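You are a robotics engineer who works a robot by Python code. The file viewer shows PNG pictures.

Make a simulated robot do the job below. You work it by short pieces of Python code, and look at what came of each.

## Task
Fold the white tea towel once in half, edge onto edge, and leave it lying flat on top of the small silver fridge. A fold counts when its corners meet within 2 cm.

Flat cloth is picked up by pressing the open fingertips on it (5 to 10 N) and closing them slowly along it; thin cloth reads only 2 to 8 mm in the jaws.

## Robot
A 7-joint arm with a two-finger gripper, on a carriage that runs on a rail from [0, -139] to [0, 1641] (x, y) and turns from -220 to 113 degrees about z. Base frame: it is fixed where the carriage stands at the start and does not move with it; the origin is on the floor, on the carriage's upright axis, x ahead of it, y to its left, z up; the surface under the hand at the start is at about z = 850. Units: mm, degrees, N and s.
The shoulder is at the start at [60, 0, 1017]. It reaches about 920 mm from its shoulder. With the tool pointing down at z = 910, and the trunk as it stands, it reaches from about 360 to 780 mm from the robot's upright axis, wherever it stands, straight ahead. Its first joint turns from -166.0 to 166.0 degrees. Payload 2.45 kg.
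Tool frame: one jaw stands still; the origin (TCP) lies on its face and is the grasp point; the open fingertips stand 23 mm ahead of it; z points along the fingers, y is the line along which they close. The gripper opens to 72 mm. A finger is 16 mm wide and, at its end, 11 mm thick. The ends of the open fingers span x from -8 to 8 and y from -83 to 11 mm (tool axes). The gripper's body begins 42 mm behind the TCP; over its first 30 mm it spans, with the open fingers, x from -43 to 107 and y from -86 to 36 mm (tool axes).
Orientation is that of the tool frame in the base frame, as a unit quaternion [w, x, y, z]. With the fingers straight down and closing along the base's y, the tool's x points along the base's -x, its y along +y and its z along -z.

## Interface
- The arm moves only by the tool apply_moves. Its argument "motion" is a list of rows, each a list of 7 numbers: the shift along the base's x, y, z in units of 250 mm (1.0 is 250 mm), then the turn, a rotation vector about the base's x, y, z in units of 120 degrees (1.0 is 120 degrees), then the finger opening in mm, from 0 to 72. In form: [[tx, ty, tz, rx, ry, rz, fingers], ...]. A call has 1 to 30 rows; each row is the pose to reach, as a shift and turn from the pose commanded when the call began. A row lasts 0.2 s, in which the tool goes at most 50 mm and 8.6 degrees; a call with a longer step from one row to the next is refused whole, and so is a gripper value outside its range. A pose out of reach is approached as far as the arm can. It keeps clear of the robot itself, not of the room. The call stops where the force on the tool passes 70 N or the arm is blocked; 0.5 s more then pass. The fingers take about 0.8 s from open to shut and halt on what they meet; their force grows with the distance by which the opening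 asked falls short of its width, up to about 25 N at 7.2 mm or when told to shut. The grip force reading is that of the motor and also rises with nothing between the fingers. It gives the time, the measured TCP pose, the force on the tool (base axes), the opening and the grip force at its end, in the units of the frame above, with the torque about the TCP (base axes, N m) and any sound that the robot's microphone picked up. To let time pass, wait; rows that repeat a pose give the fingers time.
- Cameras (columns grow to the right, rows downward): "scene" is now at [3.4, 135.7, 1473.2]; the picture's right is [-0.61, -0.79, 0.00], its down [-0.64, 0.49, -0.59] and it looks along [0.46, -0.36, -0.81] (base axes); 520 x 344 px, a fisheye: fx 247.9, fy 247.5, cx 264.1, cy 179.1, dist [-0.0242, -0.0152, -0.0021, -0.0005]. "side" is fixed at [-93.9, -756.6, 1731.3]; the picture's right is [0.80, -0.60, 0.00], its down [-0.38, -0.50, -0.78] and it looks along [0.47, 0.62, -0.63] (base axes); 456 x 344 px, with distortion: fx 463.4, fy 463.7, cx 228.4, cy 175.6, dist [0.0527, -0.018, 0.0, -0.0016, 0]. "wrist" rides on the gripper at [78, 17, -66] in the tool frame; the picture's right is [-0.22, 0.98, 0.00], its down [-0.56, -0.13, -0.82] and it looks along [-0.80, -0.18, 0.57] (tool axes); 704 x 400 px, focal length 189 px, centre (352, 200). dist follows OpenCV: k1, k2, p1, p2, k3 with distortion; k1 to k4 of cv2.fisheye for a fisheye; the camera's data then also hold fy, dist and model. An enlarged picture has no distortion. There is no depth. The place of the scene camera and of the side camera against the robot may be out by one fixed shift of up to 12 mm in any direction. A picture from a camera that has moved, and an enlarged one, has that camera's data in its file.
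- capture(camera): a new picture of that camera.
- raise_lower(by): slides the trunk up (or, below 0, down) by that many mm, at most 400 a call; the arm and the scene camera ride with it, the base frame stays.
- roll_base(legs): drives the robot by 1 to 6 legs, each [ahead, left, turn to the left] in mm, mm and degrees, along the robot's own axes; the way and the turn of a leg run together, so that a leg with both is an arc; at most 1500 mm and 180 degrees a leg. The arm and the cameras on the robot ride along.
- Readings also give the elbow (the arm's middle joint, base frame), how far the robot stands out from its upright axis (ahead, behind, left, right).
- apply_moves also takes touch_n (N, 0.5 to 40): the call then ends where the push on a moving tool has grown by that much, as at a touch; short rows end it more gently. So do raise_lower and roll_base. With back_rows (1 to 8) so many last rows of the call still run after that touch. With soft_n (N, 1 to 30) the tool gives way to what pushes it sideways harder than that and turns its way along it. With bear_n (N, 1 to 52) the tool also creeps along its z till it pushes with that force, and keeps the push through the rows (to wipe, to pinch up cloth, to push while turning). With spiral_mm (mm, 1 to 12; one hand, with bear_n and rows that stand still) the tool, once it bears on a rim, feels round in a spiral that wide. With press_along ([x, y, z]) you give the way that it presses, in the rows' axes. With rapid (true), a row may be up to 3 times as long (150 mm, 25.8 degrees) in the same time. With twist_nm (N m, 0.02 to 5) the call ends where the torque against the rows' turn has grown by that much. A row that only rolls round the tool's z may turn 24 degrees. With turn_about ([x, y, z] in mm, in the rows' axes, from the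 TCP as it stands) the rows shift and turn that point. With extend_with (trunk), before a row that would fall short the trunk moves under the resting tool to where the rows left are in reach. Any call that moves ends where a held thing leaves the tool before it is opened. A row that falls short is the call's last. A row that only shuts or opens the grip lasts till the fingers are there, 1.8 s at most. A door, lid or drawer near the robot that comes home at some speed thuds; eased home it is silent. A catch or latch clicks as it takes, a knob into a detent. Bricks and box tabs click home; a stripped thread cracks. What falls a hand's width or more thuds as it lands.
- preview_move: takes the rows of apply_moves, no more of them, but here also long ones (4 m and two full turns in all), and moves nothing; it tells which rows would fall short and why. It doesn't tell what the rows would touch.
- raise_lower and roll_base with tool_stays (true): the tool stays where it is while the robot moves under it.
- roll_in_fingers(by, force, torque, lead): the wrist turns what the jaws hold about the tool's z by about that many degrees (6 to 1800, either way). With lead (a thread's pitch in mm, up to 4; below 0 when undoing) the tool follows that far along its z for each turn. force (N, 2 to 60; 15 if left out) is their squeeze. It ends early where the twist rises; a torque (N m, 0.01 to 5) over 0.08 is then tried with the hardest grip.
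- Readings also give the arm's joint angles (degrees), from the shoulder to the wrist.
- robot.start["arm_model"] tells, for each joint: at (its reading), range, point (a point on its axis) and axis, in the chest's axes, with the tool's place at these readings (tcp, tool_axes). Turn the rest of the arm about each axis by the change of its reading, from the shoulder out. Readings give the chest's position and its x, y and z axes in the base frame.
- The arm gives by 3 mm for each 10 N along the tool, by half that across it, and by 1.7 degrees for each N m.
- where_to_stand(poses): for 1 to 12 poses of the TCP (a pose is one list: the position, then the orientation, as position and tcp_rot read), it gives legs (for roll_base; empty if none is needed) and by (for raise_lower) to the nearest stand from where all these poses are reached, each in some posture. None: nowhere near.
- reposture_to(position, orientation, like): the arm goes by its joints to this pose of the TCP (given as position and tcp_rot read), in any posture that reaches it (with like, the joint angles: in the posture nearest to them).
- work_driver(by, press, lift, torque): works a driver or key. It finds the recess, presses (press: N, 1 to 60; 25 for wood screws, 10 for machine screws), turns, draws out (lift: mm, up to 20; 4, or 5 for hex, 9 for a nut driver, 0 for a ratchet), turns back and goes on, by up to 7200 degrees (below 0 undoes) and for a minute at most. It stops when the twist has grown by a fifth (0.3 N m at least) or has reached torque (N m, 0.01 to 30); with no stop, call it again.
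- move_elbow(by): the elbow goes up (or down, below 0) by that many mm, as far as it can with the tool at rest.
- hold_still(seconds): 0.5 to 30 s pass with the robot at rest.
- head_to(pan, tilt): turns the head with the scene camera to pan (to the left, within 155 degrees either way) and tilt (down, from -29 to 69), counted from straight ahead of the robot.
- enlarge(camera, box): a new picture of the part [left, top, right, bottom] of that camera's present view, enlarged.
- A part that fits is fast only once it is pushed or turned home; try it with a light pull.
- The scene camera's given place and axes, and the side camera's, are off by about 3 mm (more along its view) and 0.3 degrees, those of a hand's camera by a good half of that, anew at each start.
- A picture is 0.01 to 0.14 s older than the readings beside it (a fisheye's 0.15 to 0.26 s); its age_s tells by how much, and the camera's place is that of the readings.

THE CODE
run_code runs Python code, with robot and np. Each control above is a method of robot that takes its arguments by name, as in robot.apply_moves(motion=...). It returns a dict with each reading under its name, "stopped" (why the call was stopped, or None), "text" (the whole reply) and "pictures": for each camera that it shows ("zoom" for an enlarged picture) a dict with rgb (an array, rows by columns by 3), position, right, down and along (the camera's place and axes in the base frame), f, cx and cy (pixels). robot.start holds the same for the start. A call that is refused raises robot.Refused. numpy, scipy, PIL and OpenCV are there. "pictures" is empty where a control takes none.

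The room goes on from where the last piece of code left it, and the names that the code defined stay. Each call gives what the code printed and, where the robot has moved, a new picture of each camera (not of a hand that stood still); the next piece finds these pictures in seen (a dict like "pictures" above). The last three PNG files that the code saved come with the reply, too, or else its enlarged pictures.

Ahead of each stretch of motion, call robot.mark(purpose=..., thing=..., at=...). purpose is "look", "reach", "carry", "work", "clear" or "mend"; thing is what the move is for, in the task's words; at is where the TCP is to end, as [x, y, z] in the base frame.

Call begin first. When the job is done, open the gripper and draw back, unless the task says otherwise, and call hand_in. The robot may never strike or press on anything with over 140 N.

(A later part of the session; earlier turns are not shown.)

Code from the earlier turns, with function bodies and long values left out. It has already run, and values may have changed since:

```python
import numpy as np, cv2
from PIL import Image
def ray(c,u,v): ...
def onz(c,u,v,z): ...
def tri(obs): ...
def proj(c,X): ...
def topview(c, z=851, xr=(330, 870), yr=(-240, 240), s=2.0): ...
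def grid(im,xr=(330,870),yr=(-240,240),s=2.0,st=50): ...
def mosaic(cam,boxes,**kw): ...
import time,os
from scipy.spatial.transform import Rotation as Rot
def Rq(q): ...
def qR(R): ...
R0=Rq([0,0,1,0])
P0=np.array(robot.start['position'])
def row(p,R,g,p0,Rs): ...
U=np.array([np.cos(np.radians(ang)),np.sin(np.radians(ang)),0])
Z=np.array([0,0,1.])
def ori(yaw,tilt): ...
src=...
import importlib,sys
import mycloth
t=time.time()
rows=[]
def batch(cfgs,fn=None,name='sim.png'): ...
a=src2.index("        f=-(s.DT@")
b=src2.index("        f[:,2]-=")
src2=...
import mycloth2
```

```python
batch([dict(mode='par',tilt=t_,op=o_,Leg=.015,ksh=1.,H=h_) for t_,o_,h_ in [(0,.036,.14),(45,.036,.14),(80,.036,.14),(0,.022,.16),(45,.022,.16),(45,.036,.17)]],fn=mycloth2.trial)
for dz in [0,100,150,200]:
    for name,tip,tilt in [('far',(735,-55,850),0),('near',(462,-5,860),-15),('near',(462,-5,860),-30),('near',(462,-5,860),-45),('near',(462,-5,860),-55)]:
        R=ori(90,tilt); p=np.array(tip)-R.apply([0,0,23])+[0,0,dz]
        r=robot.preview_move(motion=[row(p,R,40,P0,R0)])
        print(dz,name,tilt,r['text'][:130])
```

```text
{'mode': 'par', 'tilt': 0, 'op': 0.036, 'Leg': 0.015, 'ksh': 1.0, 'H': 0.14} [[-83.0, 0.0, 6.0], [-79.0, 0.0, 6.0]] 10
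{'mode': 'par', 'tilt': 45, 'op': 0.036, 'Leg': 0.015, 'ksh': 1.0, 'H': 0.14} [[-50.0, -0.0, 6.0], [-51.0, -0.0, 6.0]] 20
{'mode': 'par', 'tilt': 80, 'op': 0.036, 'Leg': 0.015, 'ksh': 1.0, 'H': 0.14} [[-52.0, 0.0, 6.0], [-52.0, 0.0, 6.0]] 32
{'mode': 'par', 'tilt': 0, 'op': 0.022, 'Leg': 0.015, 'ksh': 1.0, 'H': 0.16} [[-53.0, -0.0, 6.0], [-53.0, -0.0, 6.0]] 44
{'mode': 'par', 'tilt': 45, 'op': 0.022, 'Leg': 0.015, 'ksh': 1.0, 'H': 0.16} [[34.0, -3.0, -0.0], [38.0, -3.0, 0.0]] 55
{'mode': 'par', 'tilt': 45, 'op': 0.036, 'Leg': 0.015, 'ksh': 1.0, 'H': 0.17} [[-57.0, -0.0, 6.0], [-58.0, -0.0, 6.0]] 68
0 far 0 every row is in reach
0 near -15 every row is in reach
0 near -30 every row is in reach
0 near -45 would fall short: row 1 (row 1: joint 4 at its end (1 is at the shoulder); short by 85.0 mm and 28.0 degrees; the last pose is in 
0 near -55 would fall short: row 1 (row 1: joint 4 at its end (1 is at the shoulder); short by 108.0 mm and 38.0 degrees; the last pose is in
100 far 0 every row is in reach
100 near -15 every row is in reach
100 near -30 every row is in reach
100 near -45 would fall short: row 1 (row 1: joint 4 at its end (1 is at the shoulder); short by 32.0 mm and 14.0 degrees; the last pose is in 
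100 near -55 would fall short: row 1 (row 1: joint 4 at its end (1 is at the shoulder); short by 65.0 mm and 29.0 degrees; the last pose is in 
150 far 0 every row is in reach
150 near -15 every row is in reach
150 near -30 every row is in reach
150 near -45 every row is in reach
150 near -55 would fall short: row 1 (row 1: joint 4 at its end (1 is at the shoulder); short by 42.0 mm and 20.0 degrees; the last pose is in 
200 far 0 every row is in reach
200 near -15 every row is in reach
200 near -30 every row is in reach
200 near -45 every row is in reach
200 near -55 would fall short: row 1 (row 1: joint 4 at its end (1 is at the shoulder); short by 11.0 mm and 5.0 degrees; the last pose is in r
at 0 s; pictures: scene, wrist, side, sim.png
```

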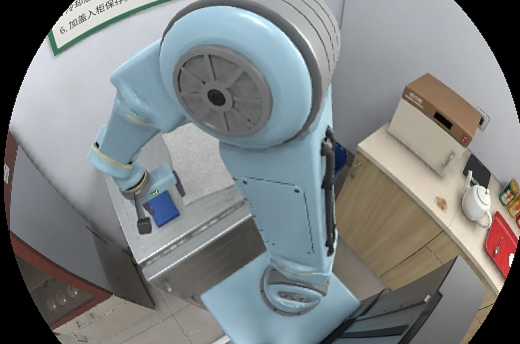

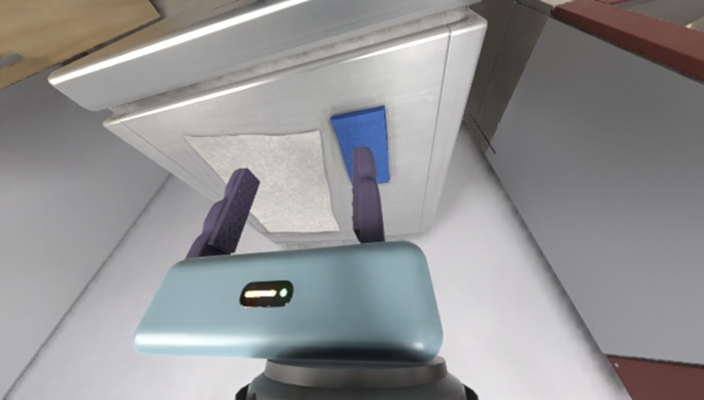

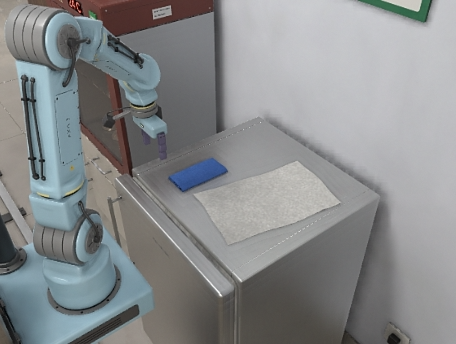

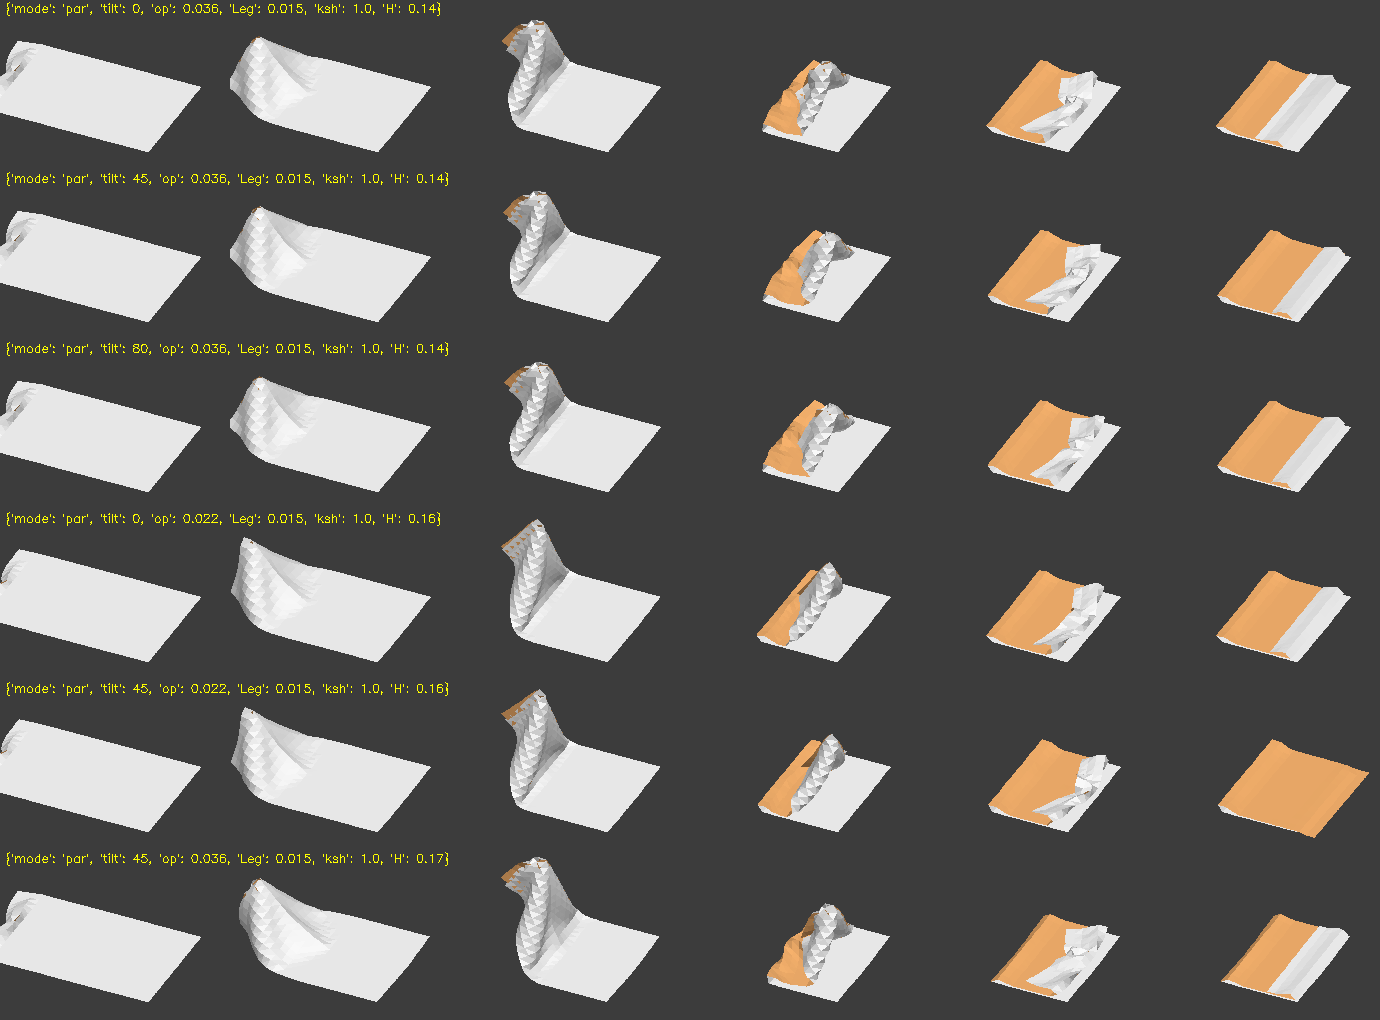

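```python
from scipy.spatial.transform import Slerp
cmd={'p':P0.copy(),'R':R0,'g':72}
def ease(n):
    q=np.arange(1,n+1)/n
    return .35*q+.65*(q*q*(3-2*q))
def rows_of(poses): return [row(p,R,g,cmd['p'],cmd['R']) for p,R,g in poses]
def brief(r):
    print({k:r[k] for k in ['stopped','t','position','tcp_rot','wrist_force','wrist_torque','grip_width','grip_force','joint angles'] if k in r})
def go(poses,**kw):
    r=robot.apply_moves(motion=rows_of(poses),**kw)
    if r['stopped'] or kw: cmd['p']=np.array(r['position'],float)
    else: cmd['p']=np.array(poses[-1][0],float)
    cmd['R']=poses[-1][1];cmd['g']=poses[-1][2]
    print(r['text']); return r
Rg=ori(90,0)
hover=np.array([735,-56,850+23+28.])
sl=Slerp([0,1],Rot.concatenate([R0,Rg]))
poses=[]
for q in ease(14):
    p=P0+(hover-P0)*q; p[2]=P0[2]+(hover[2]-P0[2])*q**2.2
    poses.append((p,sl(q),72+(32-72)*min(1,q*1.5)))
print(robot.preview_move(motion=rows_of(poses))['text'])
robot.mark(purpose='reach',thing='white tea towel',at=[735,-56,873])
r=go(poses)
```

```text
every row is in reach
t: 3.3
position: [732.6, -56.6, 900.4]
tcp_rot: [-0.002, -0.641, 0.768, -0.001]
wrist_force: [0.6, -0.7, -0.3]
wrist_torque: [-0.02, 0.0, 0.04]
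grip_width: 31.6
grip_force: 0.0
joint angles: [6.7, 59.1, 4.6, 57.6, -25.7, 74.9, -102.9]
elbow: [425.2, -41.0, 1193.6]
joints allow a turn about the tool's z of: [350.0, -80.0]
trunk travel left (down, up): [-500.0, 90.0]
robot x, y, heading: [-2.1, 0.4, -0.2]
stands out: [813.0, 228.0, 1851.0, 349.0]
chest position: [-0.3, 0.6, 1016.5]
chest axes: [[1.0, 0.0, 0.0001], [0.0, 1.0, 0.0001], [-0.0001, -0.0001, 1.0]]
head pan, tilt: [-37.7, 54.0]
at 3 s; pictures: scene, wrist, side
```

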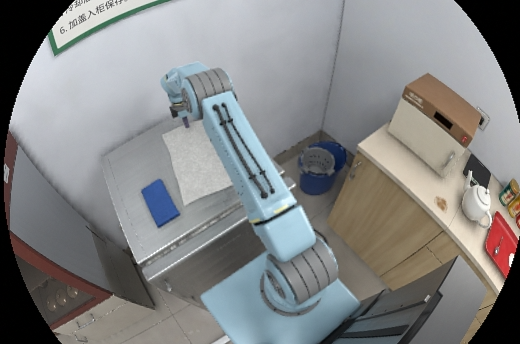

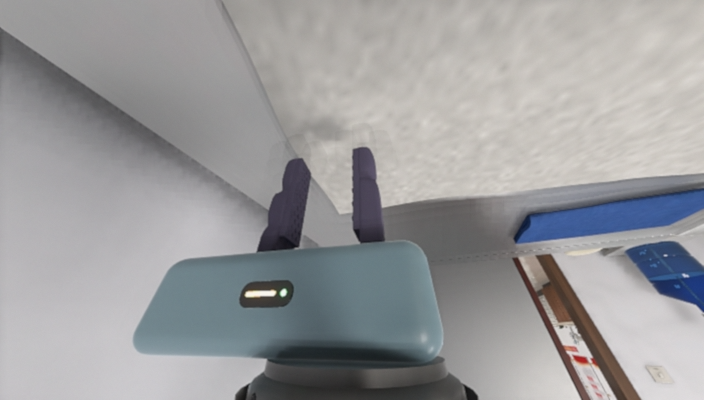

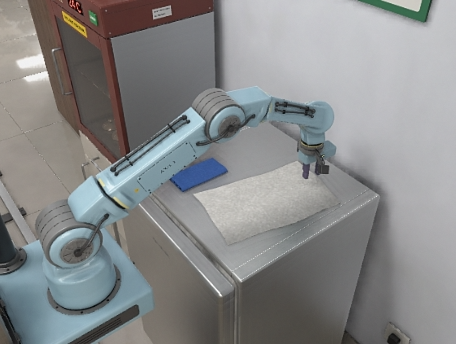

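```python
cw=seen['wrist']
kw=dict(xr=(690,810),yr=(-140,60),s=5.)
t=grid(topview(cw,**kw),st=20,**kw)
p=np.array(r['position']);Rm=Rq(r['tcp_rot'])
def px(X,kw): return (int((kw['yr'][1]-X[1])*kw['s']),int((kw['xr'][1]-X[0])*kw['s']))
for y0,y1 in [(0,11),(-43,-32)]:
    pts=[px(p+Rm.apply([a,b,23]),kw) for a,b in [(-8,y0),(8,y0),(8,y1),(-8,y1)]]
    cv2.polylines(t,[np.array(pts)],True,(0,255,0),1)
Image.fromarray(t).save('a.png')
z=robot.enlarge(camera='wrist',box=[220,80,440,240])['pictures']['zoom']
im=z['rgb'].copy()
for y0,y1 in [(0,11),(-43,-32)]:
    pts=[proj(z,p+Rm.apply([a,b,23])).astype(int) for a,b in [(-8,y0),(8,y0),(8,y1),(-8,y1)]]
    cv2.polylines(im,[np.array(pts)],True,(0,255,0),1)
Image.fromarray(im).save('b.png')
t3=mosaic('scene',[[120,100,270,230]])
Image.fromarray(grid(t3)).save('c.png')
```

```text
at 3 s; pictures: a.png, b.png, c.png
```

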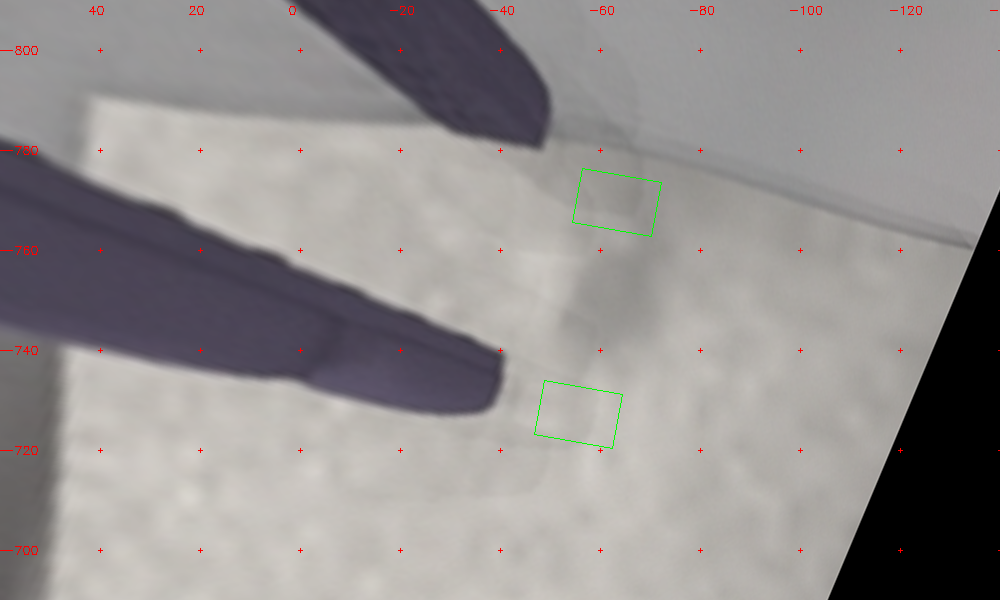

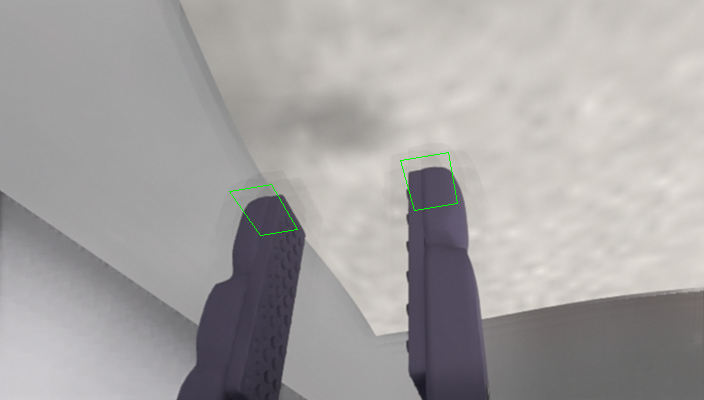

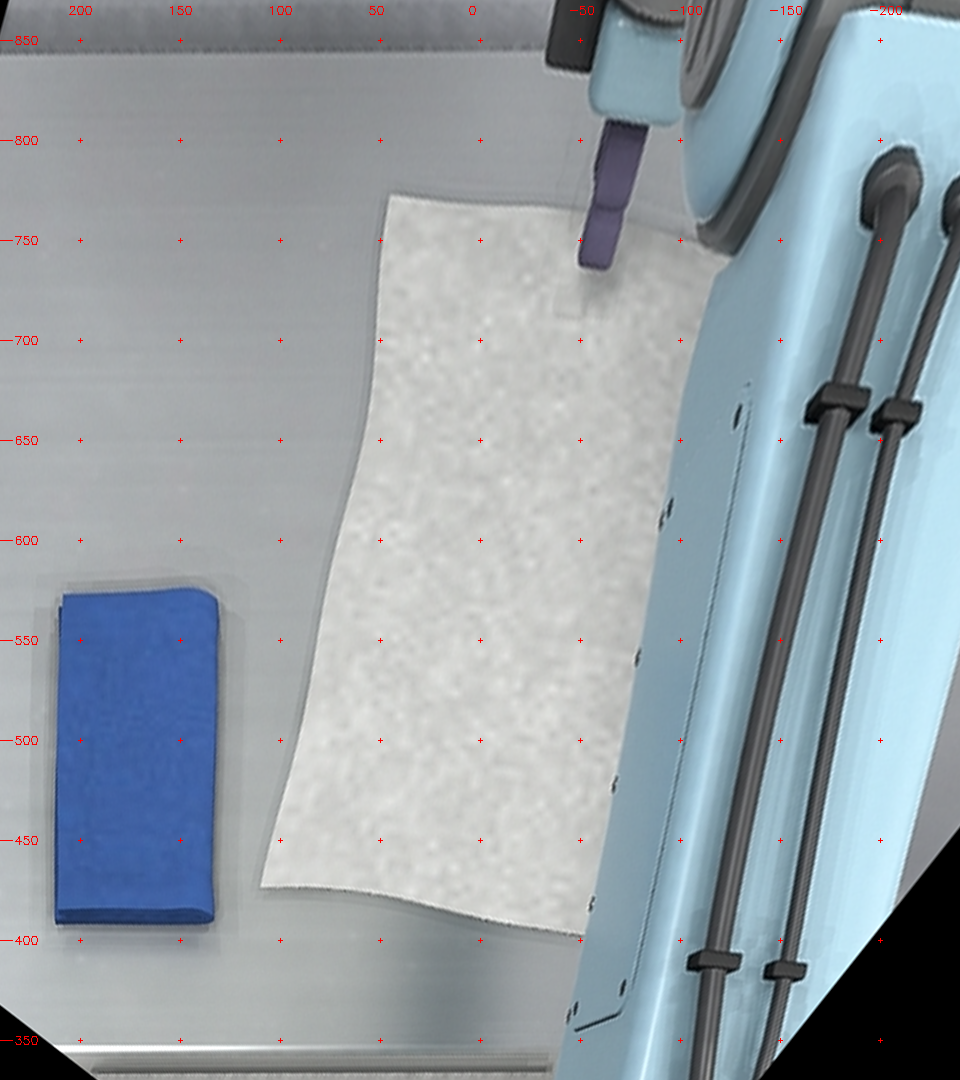

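```python
zz=robot.enlarge(camera='side',box=[270,140,350,200])['pictures']['zoom']
im=zz['rgb'].copy()
for y0,y1 in [(0,11),(-43,-32)]:
    pts=[proj(zz,p+Rm.apply([a,b,23])).astype(int) for a,b in [(-8,y0),(8,y0),(8,y1),(-8,y1)]]
    cv2.polylines(im,[np.array(pts)],True,(0,255,0),1)
Image.fromarray(im).resize((912,694),Image.BICUBIC).save('a.png')
robot.mark(purpose='reach',thing='white tea towel',at=[741,-58,873])
b=cmd['p'].copy()
poses=[(b+U*8*min(1,(i+1)/3)-Z*dz,Rg,32) for i,dz in enumerate([5,10,15,20,24,27,29,31,33,35])]
r=go(poses,touch_n=4)
z=robot.enlarge(camera='wrist',box=[220,80,440,240])['pictures']['zoom'];Image.fromarray(z['rgb']).save('b.png')
```

```text
t: 5.5
position: [740.6, -56.2, 875.2]
tcp_rot: [-0.001, -0.64, 0.768, -0.004]
wrist_force: [-0.5, 1.3, 2.1]
wrist_torque: [0.0, -0.02, -0.01]
grip_width: 31.1
grip_force: 0.0
joint angles: [6.6, 62.6, 4.6, 54.5, -25.6, 74.1, -102.5]
elbow: [432.9, -40.0, 1167.2]
joints allow a turn about the tool's z of: [330.0, -80.0]
trunk travel left (down, up): [-500.0, 90.0]
robot x, y, heading: [-2.1, 0.4, -0.2]
stands out: [823.0, 228.0, 1851.0, 349.0]
chest position: [-0.2, 0.7, 1016.4]
chest axes: [[1.0, 0.0, 0.0], [0.0, 1.0, 0.0], [0.0, 0.0, 1.0]]
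head pan, tilt: [-37.7, 54.0]
stopped in row 8: the force on the tool changed by as much as was asked; the commanded pose now lies on the row's line, as far along as the tool got
at 6 s; pictures: scene, wrist, side, a.png, b.png
```

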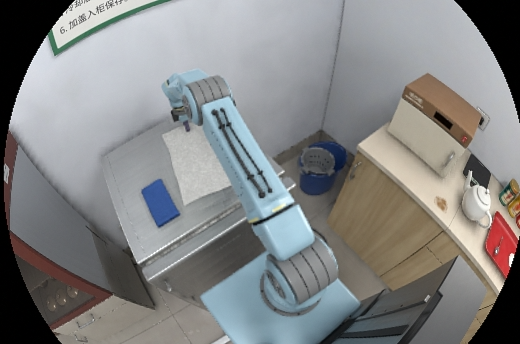

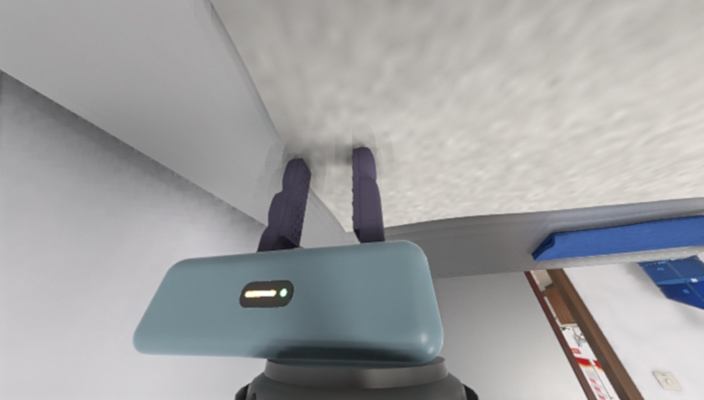

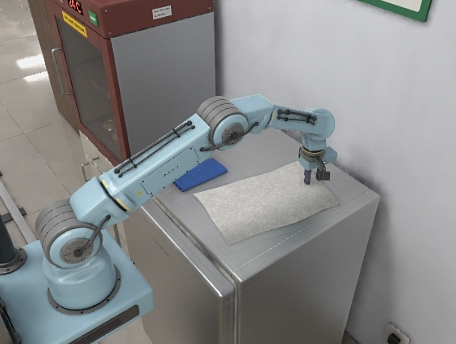

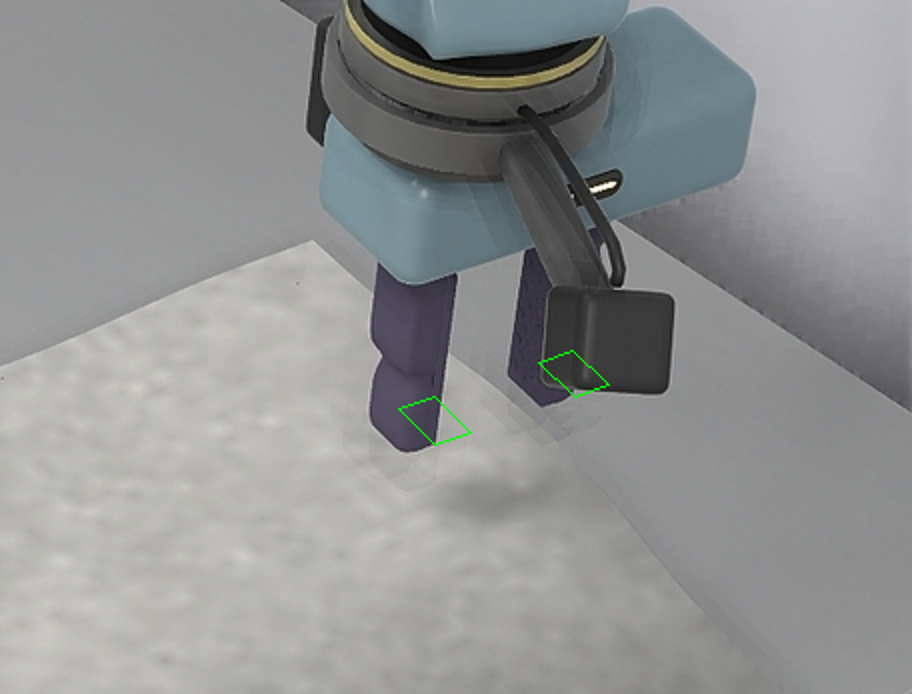

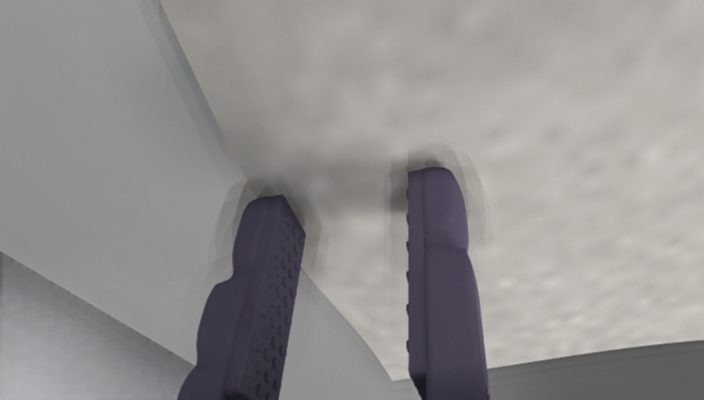

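```python
robot.mark(purpose='work',thing='white tea towel',at=[741,-56,874])
b=cmd['p'].copy()
poses=[(b,Rg,g) for g in [32,32,32,32,28,24,20,16,12,8,4,0,0]]
r=go(poses,bear_n=7)
def look(wbox=[180,40,520,260],sbox=[240,125,360,215]):
    z=robot.enlarge(camera='wrist',box=wbox)['pictures']['zoom'];Image.fromarray(z['rgb']).save('b.png')
    z2=robot.enlarge(camera='side',box=sbox)['pictures']['zoom'];a=z2['rgb'];Image.fromarray(a).resize((a.shape[1]*2,a.shape[0]*2),Image.BICUBIC).save('a.png')
    return z,z2
look();
```

```text
t: 9.7
position: [740.7, -56.2, 875.0]
tcp_rot: [0.002, -0.641, 0.768, -0.004]
wrist_force: [-1.3, 0.4, 8.1]
mean force: [0.31, -0.13, 6.73]
wrist_torque: [-0.02, 0.01, 0.02]
grip_width: 1.9
grip_force: 24.9
joint angles: [6.7, 62.6, 4.8, 54.7, -25.5, 73.6, -102.5]
elbow: [435.1, -40.5, 1170.8]
joints allow a turn about the tool's z of: [320.0, -80.0]
trunk travel left (down, up): [-500.0, 90.0]
robot x, y, heading: [-2.1, 0.4, -0.2]
stands out: [822.0, 228.0, 1851.0, 349.0]
chest position: [-0.6, 0.7, 1016.5]
chest axes: [[1.0, 0.0, 0.0005], [0.0, 1.0, 0.0], [-0.0005, 0.0, 1.0]]
head pan, tilt: [-37.7, 54.0]
at 10 s; pictures: scene, wrist, side, b.png, a.png
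```

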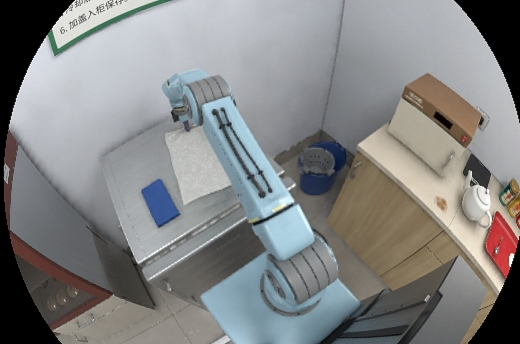

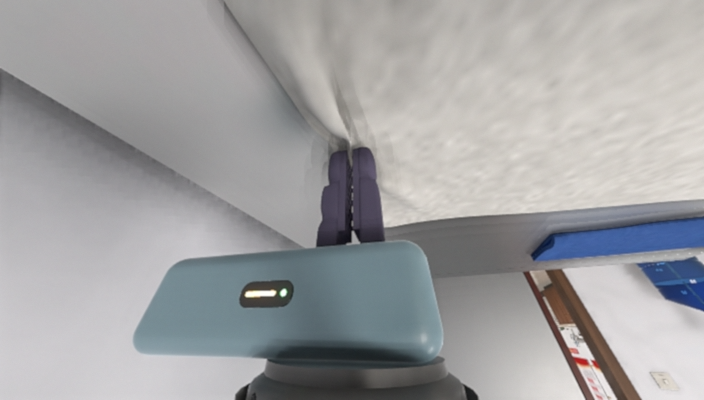

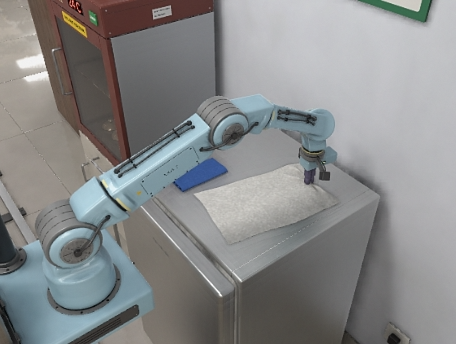

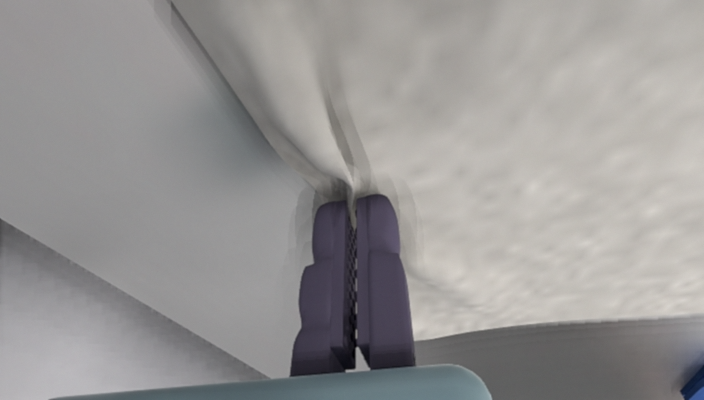

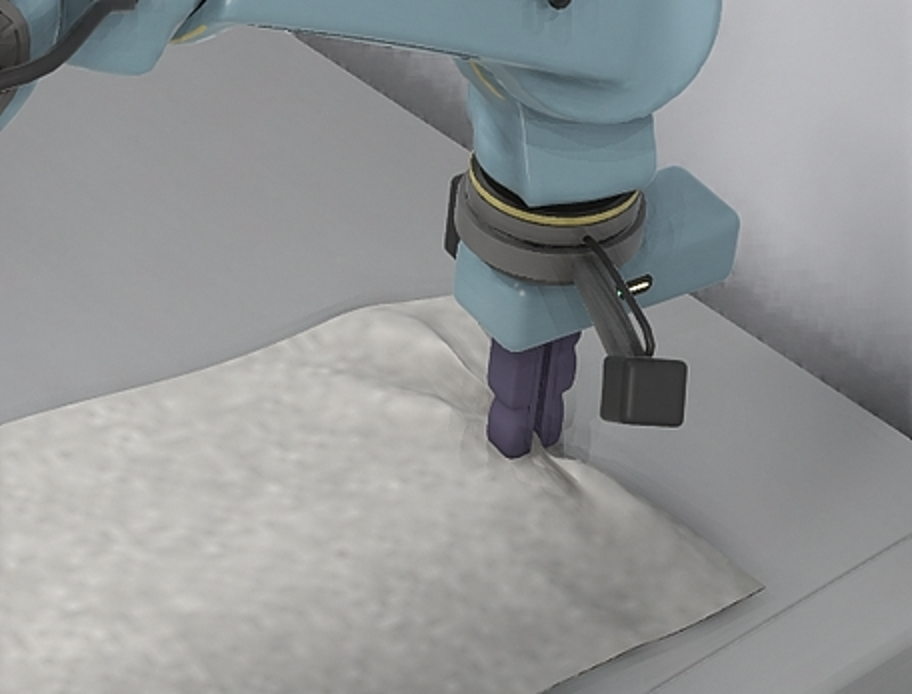

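```python
tip0=np.array([741,-56.2,852.]); tip1=np.array([460,-4.6,862.]); H=132
def arc(a,tip1=tip1,tilt=-30):
    q=a/180; s=(1-np.cos(np.radians(a)))/2
    tip=tip0+(tip1-tip0)*s+Z*H*np.sin(np.radians(a))
    R=ori(90,tilt*q)
    return tip-R.apply([0,0,23]),R,0
print(robot.preview_move(motion=rows_of([arc(a) for a in np.linspace(10,180,18)]))['text'])
poses=[arc(a) for a in [3,9,18,29,41,53,65,77,88,97,103,105]]
robot.mark(purpose='work',thing='white tea towel',at=[float(v) for v in arc(180)[0]])
r=go(poses)
look(wbox=[100,0,704,340],sbox=[170,100,350,250]);
```

```text
every row is in reach
t: 12.6
position: [558.5, -23.4, 1002.2]
tcp_rot: [0.094, -0.634, 0.758, -0.118]
wrist_force: [-1.0, 0.0, 0.0]
wrist_torque: [0.02, -0.01, 0.03]
grip_width: 1.9
grip_force: 25.2
joint angles: [5.5, 22.3, 4.9, 112.7, -18.5, 32.7, -81.0]
elbow: [247.8, -16.9, 1379.2]
joints allow a turn about the tool's z of: [360.0, -120.0]
trunk travel left (down, up): [-500.0, 90.0]
robot x, y, heading: [-2.1, 0.4, -0.2]
stands out: [624.0, 228.0, 1851.0, 349.0]
chest position: [-0.2, 0.7, 1016.5]
chest axes: [[1.0, 0.0, -0.0001], [0.0, 1.0, 0.0], [0.0001, 0.0, 1.0]]
head pan, tilt: [-37.7, 54.0]
at 13 s; pictures: scene, wrist, side, b.png, a.png
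```

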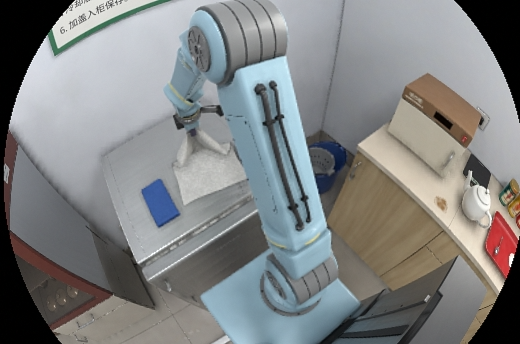

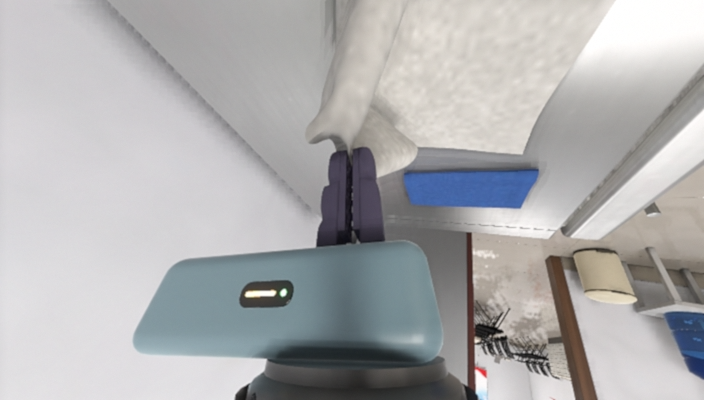

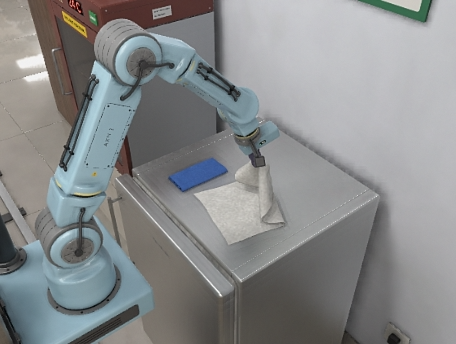

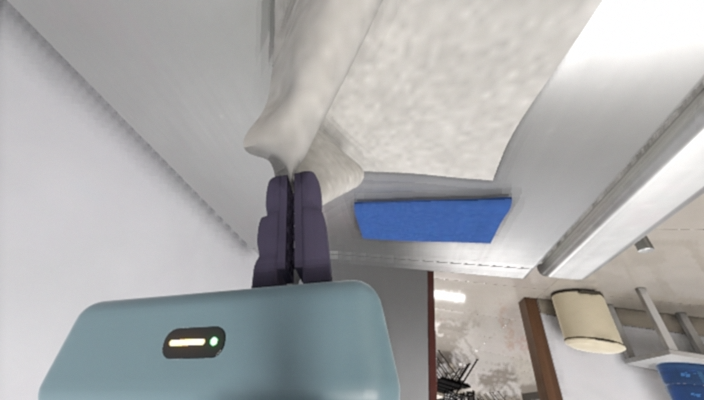

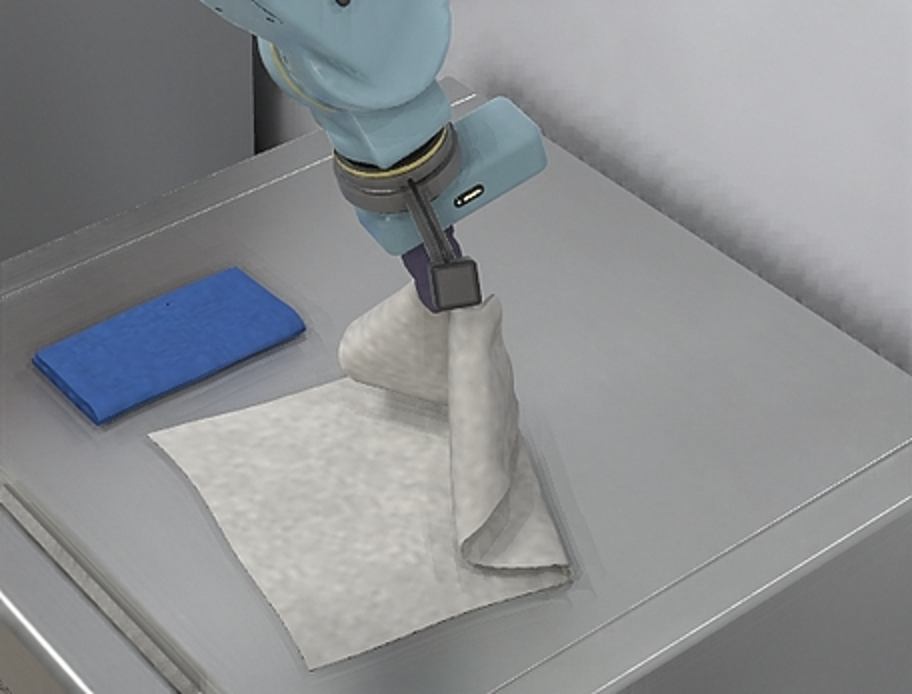

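```python
def zoom(cam,box,name,k=2):
    z=robot.enlarge(camera=cam,box=box)['pictures']['zoom'];a=z['rgb'];Image.fromarray(a).resize((int(a.shape[1]*k),int(a.shape[0]*k)),Image.BICUBIC).save(name);return z
za=zoom('side',[205,150,310,240],'a.png')
zb=zoom('scene',[155,115,255,215],'b.png',1.7)
zc2=zoom('wrist',[250,0,470,190],'c.png',1.5)
```

```text
at 16 s; pictures: a.png, b.png, c.png
```

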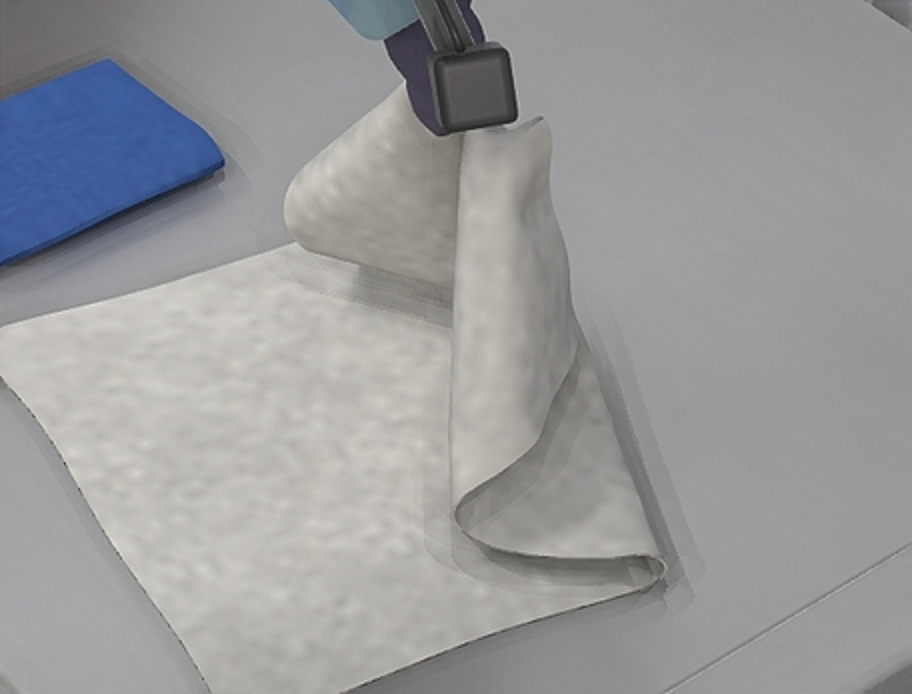

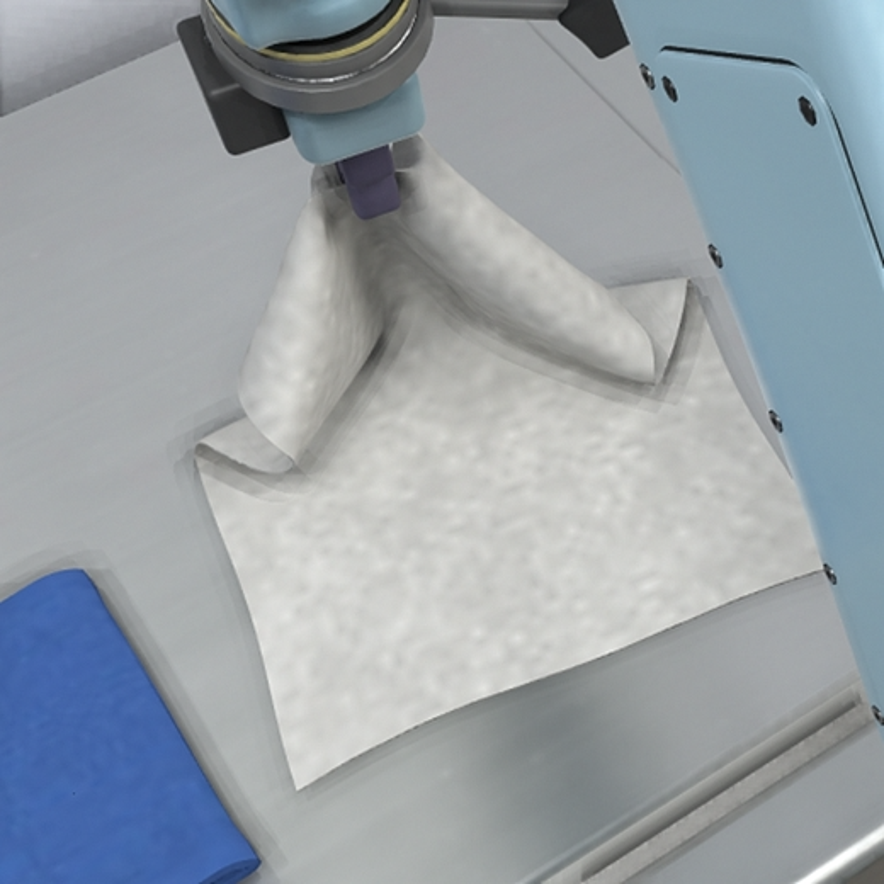

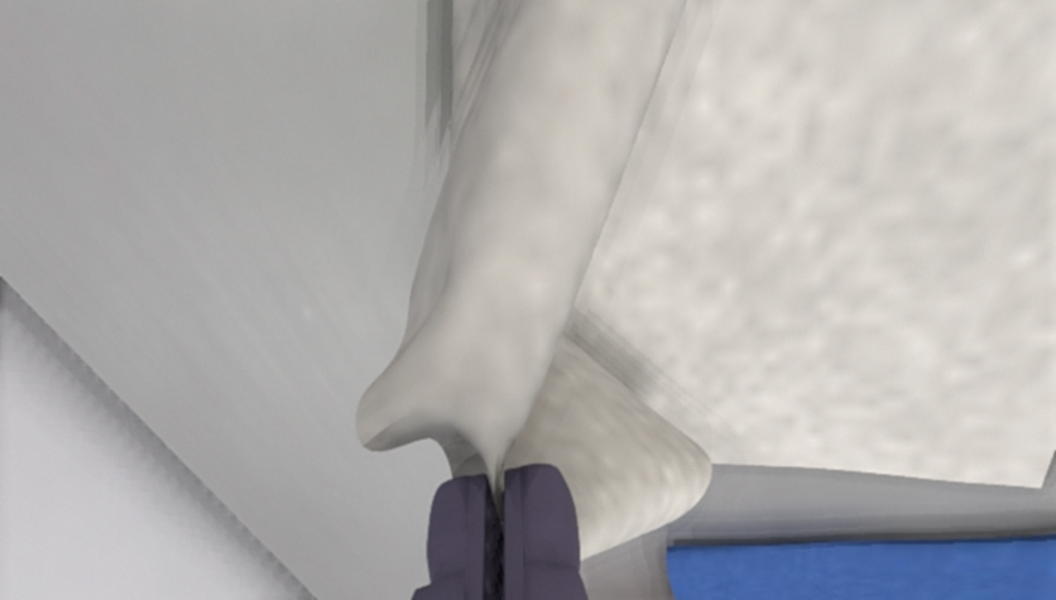

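```python
src3=open('mycloth2.py').read()+'''
import pickle,sys
ang=np.radians(-10.4);U=np.array([np.cos(ang),np.sin(ang),0]);V=np.array([-U[1],U[0],0]);Z=np.array([0,0,1.])
O=np.array([772.5,-66.2,851.]);A=np.stack([-U,-V,Z],1)
tob=lambda x:O+1000*x@A.T
tos=lambda p:(np.array(p,float)-O)@A/1000
def arcfn(a,tip1=(460,-4.6,862.),H=.132,tilt=30):
    t0=tos([741,-56.2,852.]);t1=tos(tip1);s=(1-np.cos(np.radians(a)))/2
    return t0+(t1-t0)*s+Z*H*np.sin(np.radians(a)),Ry(tilt*a/180)
def first(Leg,ksh,nx=33,ny=21,**kw):
    c=Cloth(Leg=Leg,ksh=ksh,nx=nx,ny=ny,L=.358,**kw)
    c.pinch([.037,0],[-1,0],.031,T=.4)
    p0=c.tip.copy();off=p0-arcfn(0)[0]
    an=[0,3,9,18,29,41,53,65,77,88,97,103,105]
    def fn(q):
        a=np.interp(q,np.linspace(0,1,13),an);p,M=arcfn(a);return p+off*max(0,1-a/30),M
    c.carry(fn,2.4);c.carry(lambda q:fn(1),.5);return c
'''
open('mycloth3.py','w').write(src3)
open('job.py','w').write('''
import os;os.environ['OMP_NUM_THREADS']='1';os.environ['OPENBLAS_NUM_THREADS']='1'
import sys,pickle,mycloth3 as m
for a in sys.argv[1:]:
    L,k=map(float,a.split('_'));pickle.dump(m.first(L/1000,k),open('s_'+a+'.pk','wb'))
''')
import subprocess, pickle, mycloth3; importlib.reload(mycloth3)
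t=time.time()
ps=[subprocess.Popen([sys.executable,'job.py',*a]) for a in (['10_0.1','13_0.1','16_0.1'],['10_2','13_2','16_2'])]
[p_.wait() for p_ in ps];print(time.time()-t)
SIDEOFF=np.array([8.3,-1.2,0]);SCOFF=np.array([11,-3,0])
def render(c,cam,off,x=None,bg=True):
    X=mycloth3.tob(c.x if x is None else x)-off;T=c.T
    uv=np.array([proj(cam,q) for q in X]);im=cam['rgb'].copy()
    if not bg:
        im[:]=70
        N=np.cross(X[T[:,1]]-X[T[:,0]],X[T[:,2]]-X[T[:,0]]);N/=np.linalg.norm(N,axis=1)[:,None]+1e-9
        for t in np.argsort(X[T].mean(1)[:,2]-0.02*np.linalg.norm(X[T].mean(1)-cam['position'],axis=1)):
            sh=.45+.55*abs(N[t]@np.array([-.3,-.4,.86]));col=np.array([250,250,250]) if N[t]@cam['along']<0 else np.array([250,180,110])
            cv2.fillConvexPoly(im,np.round(uv[T[t]]*8).astype('i4'),tuple(float(v) for v in col*sh),8,3)
    loop=np.r_[c.id[0],c.id[:,-1],c.id[-1,::-1],c.id[::-1,0]]
    cv2.polylines(im,[np.round(uv[loop]*8).astype('i4')],True,(255,0,0),1,16,3)
    return im
sims={k:pickle.load(open(f's_{k}.pk','rb')) for k in ['10_0.1','13_0.1','16_0.1','10_2','13_2','16_2']}
ims=[render(c,za,SIDEOFF) for c in sims.values()]
Image.fromarray(np.vstack([np.hstack(ims[:3]),np.hstack(ims[3:])])).save('a.png')
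ims=[render(c,zb,SCOFF) for c in sims.values()]
Image.fromarray(np.vstack([np.hstack(ims[:3]),np.hstack(ims[3:])])).save('b.png')
```

```text
73.13896417617798
at 16 s; pictures: a.png, b.png
```

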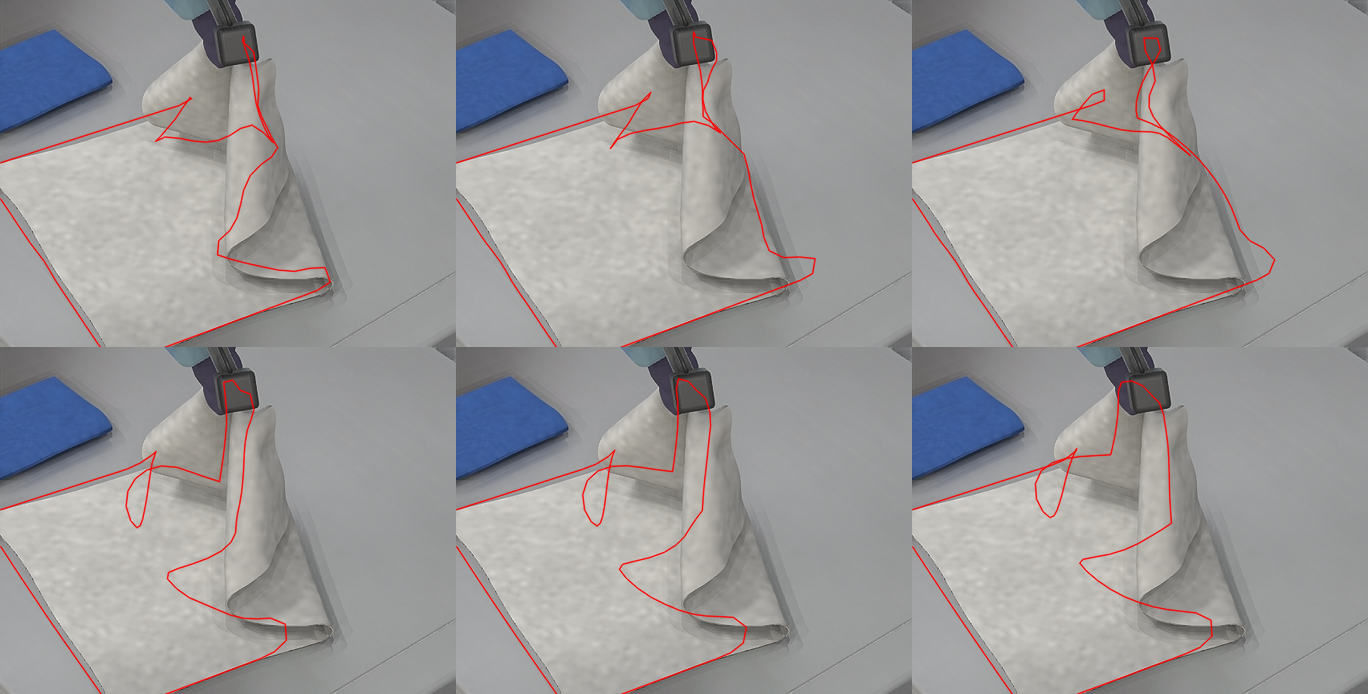

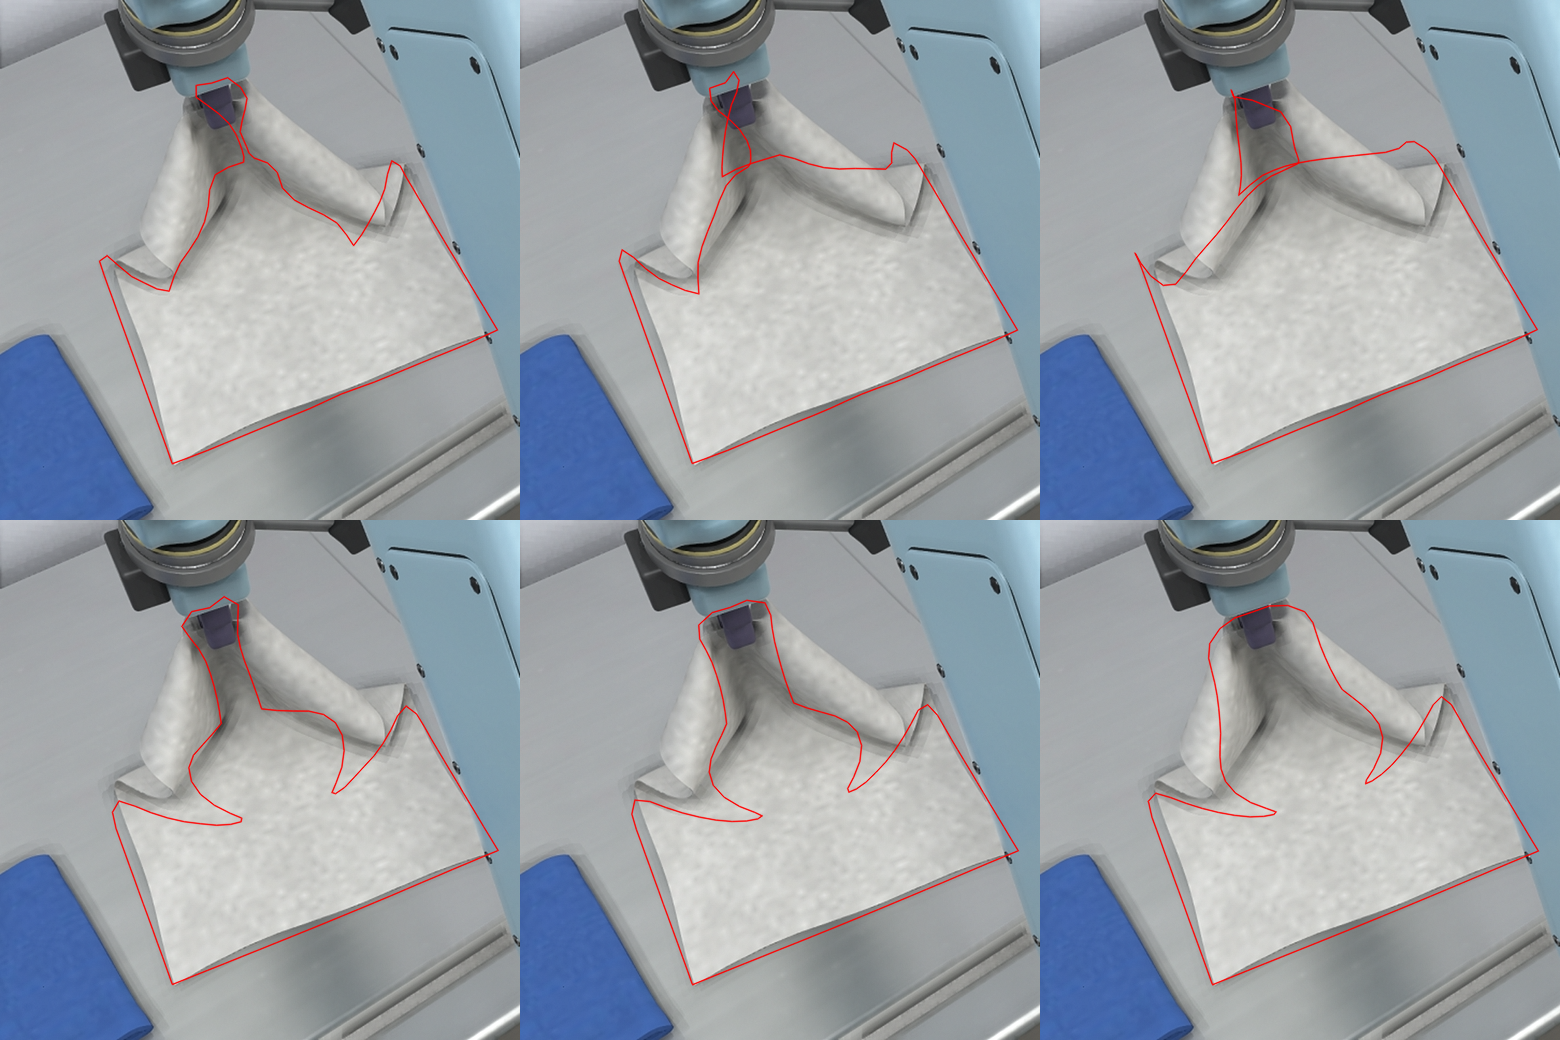

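```python
open('job2.py','w').write('''
import os;os.environ['OMP_NUM_THREADS']='1';os.environ['OPENBLAS_NUM_THREADS']='1'
import sys,pickle,mycloth3 as m
for a in sys.argv[1:]:
    L,k=map(float,a.split('_'));c=m.first(L/1000,k);pickle.dump(c,open('s_'+a+'.pk','wb'))
    c.snap();c.carry(lambda q:m.arcfn(105+75*q),1.4,2);c.carry(lambda q:m.arcfn(180),.3);c.snap();c.free(1.);c.snap();pickle.dump(c,open('e_'+a+'.pk','wb'))
''')
ks=['12_0.3','14_0.3','16_0.3','12_0.6','14_0.6','16_0.6']
t=time.time()
ps=[subprocess.Popen([sys.executable,'job2.py',*a]) for a in (ks[:3],ks[3:])]
[p_.wait() for p_ in ps];print(time.time()-t)
sims={k:pickle.load(open(f's_{k}.pk','rb')) for k in ks}
ims=[render(c,za,SIDEOFF) for c in sims.values()]
Image.fromarray(np.vstack([np.hstack(ims[:3]),np.hstack(ims[3:])])).save('a.png')
ends={k:pickle.load(open(f'e_{k}.pk','rb')) for k in ks}
for k,c in ends.items(): print(k,c.corners().tolist())
Image.fromarray(np.vstack([np.hstack([mycloth.draw(x,c.T,az=160) for x in c.snaps]) for c in ends.values()])).save('b.png')
```

```text
109.5907096862793
12_0.3 [[-11.0, 81.0, 3.0], [-70.0, -45.0, 3.0]]
14_0.3 [[17.0, 67.0, 2.0], [-34.0, -39.0, 6.0]]
16_0.3 [[8.0, 70.0, 2.0], [17.0, -70.0, 1.0]]
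12_0.6 [[-42.0, 59.0, 5.0], [-104.0, -59.0, 6.0]]
14_0.6 [[12.0, 91.0, 11.0], [-87.0, -62.0, 6.0]]
16_0.6 [[9.0, 27.0, 4.0], [30.0, -62.0, -0.0]]
at 16 s; pictures: a.png, b.png
```

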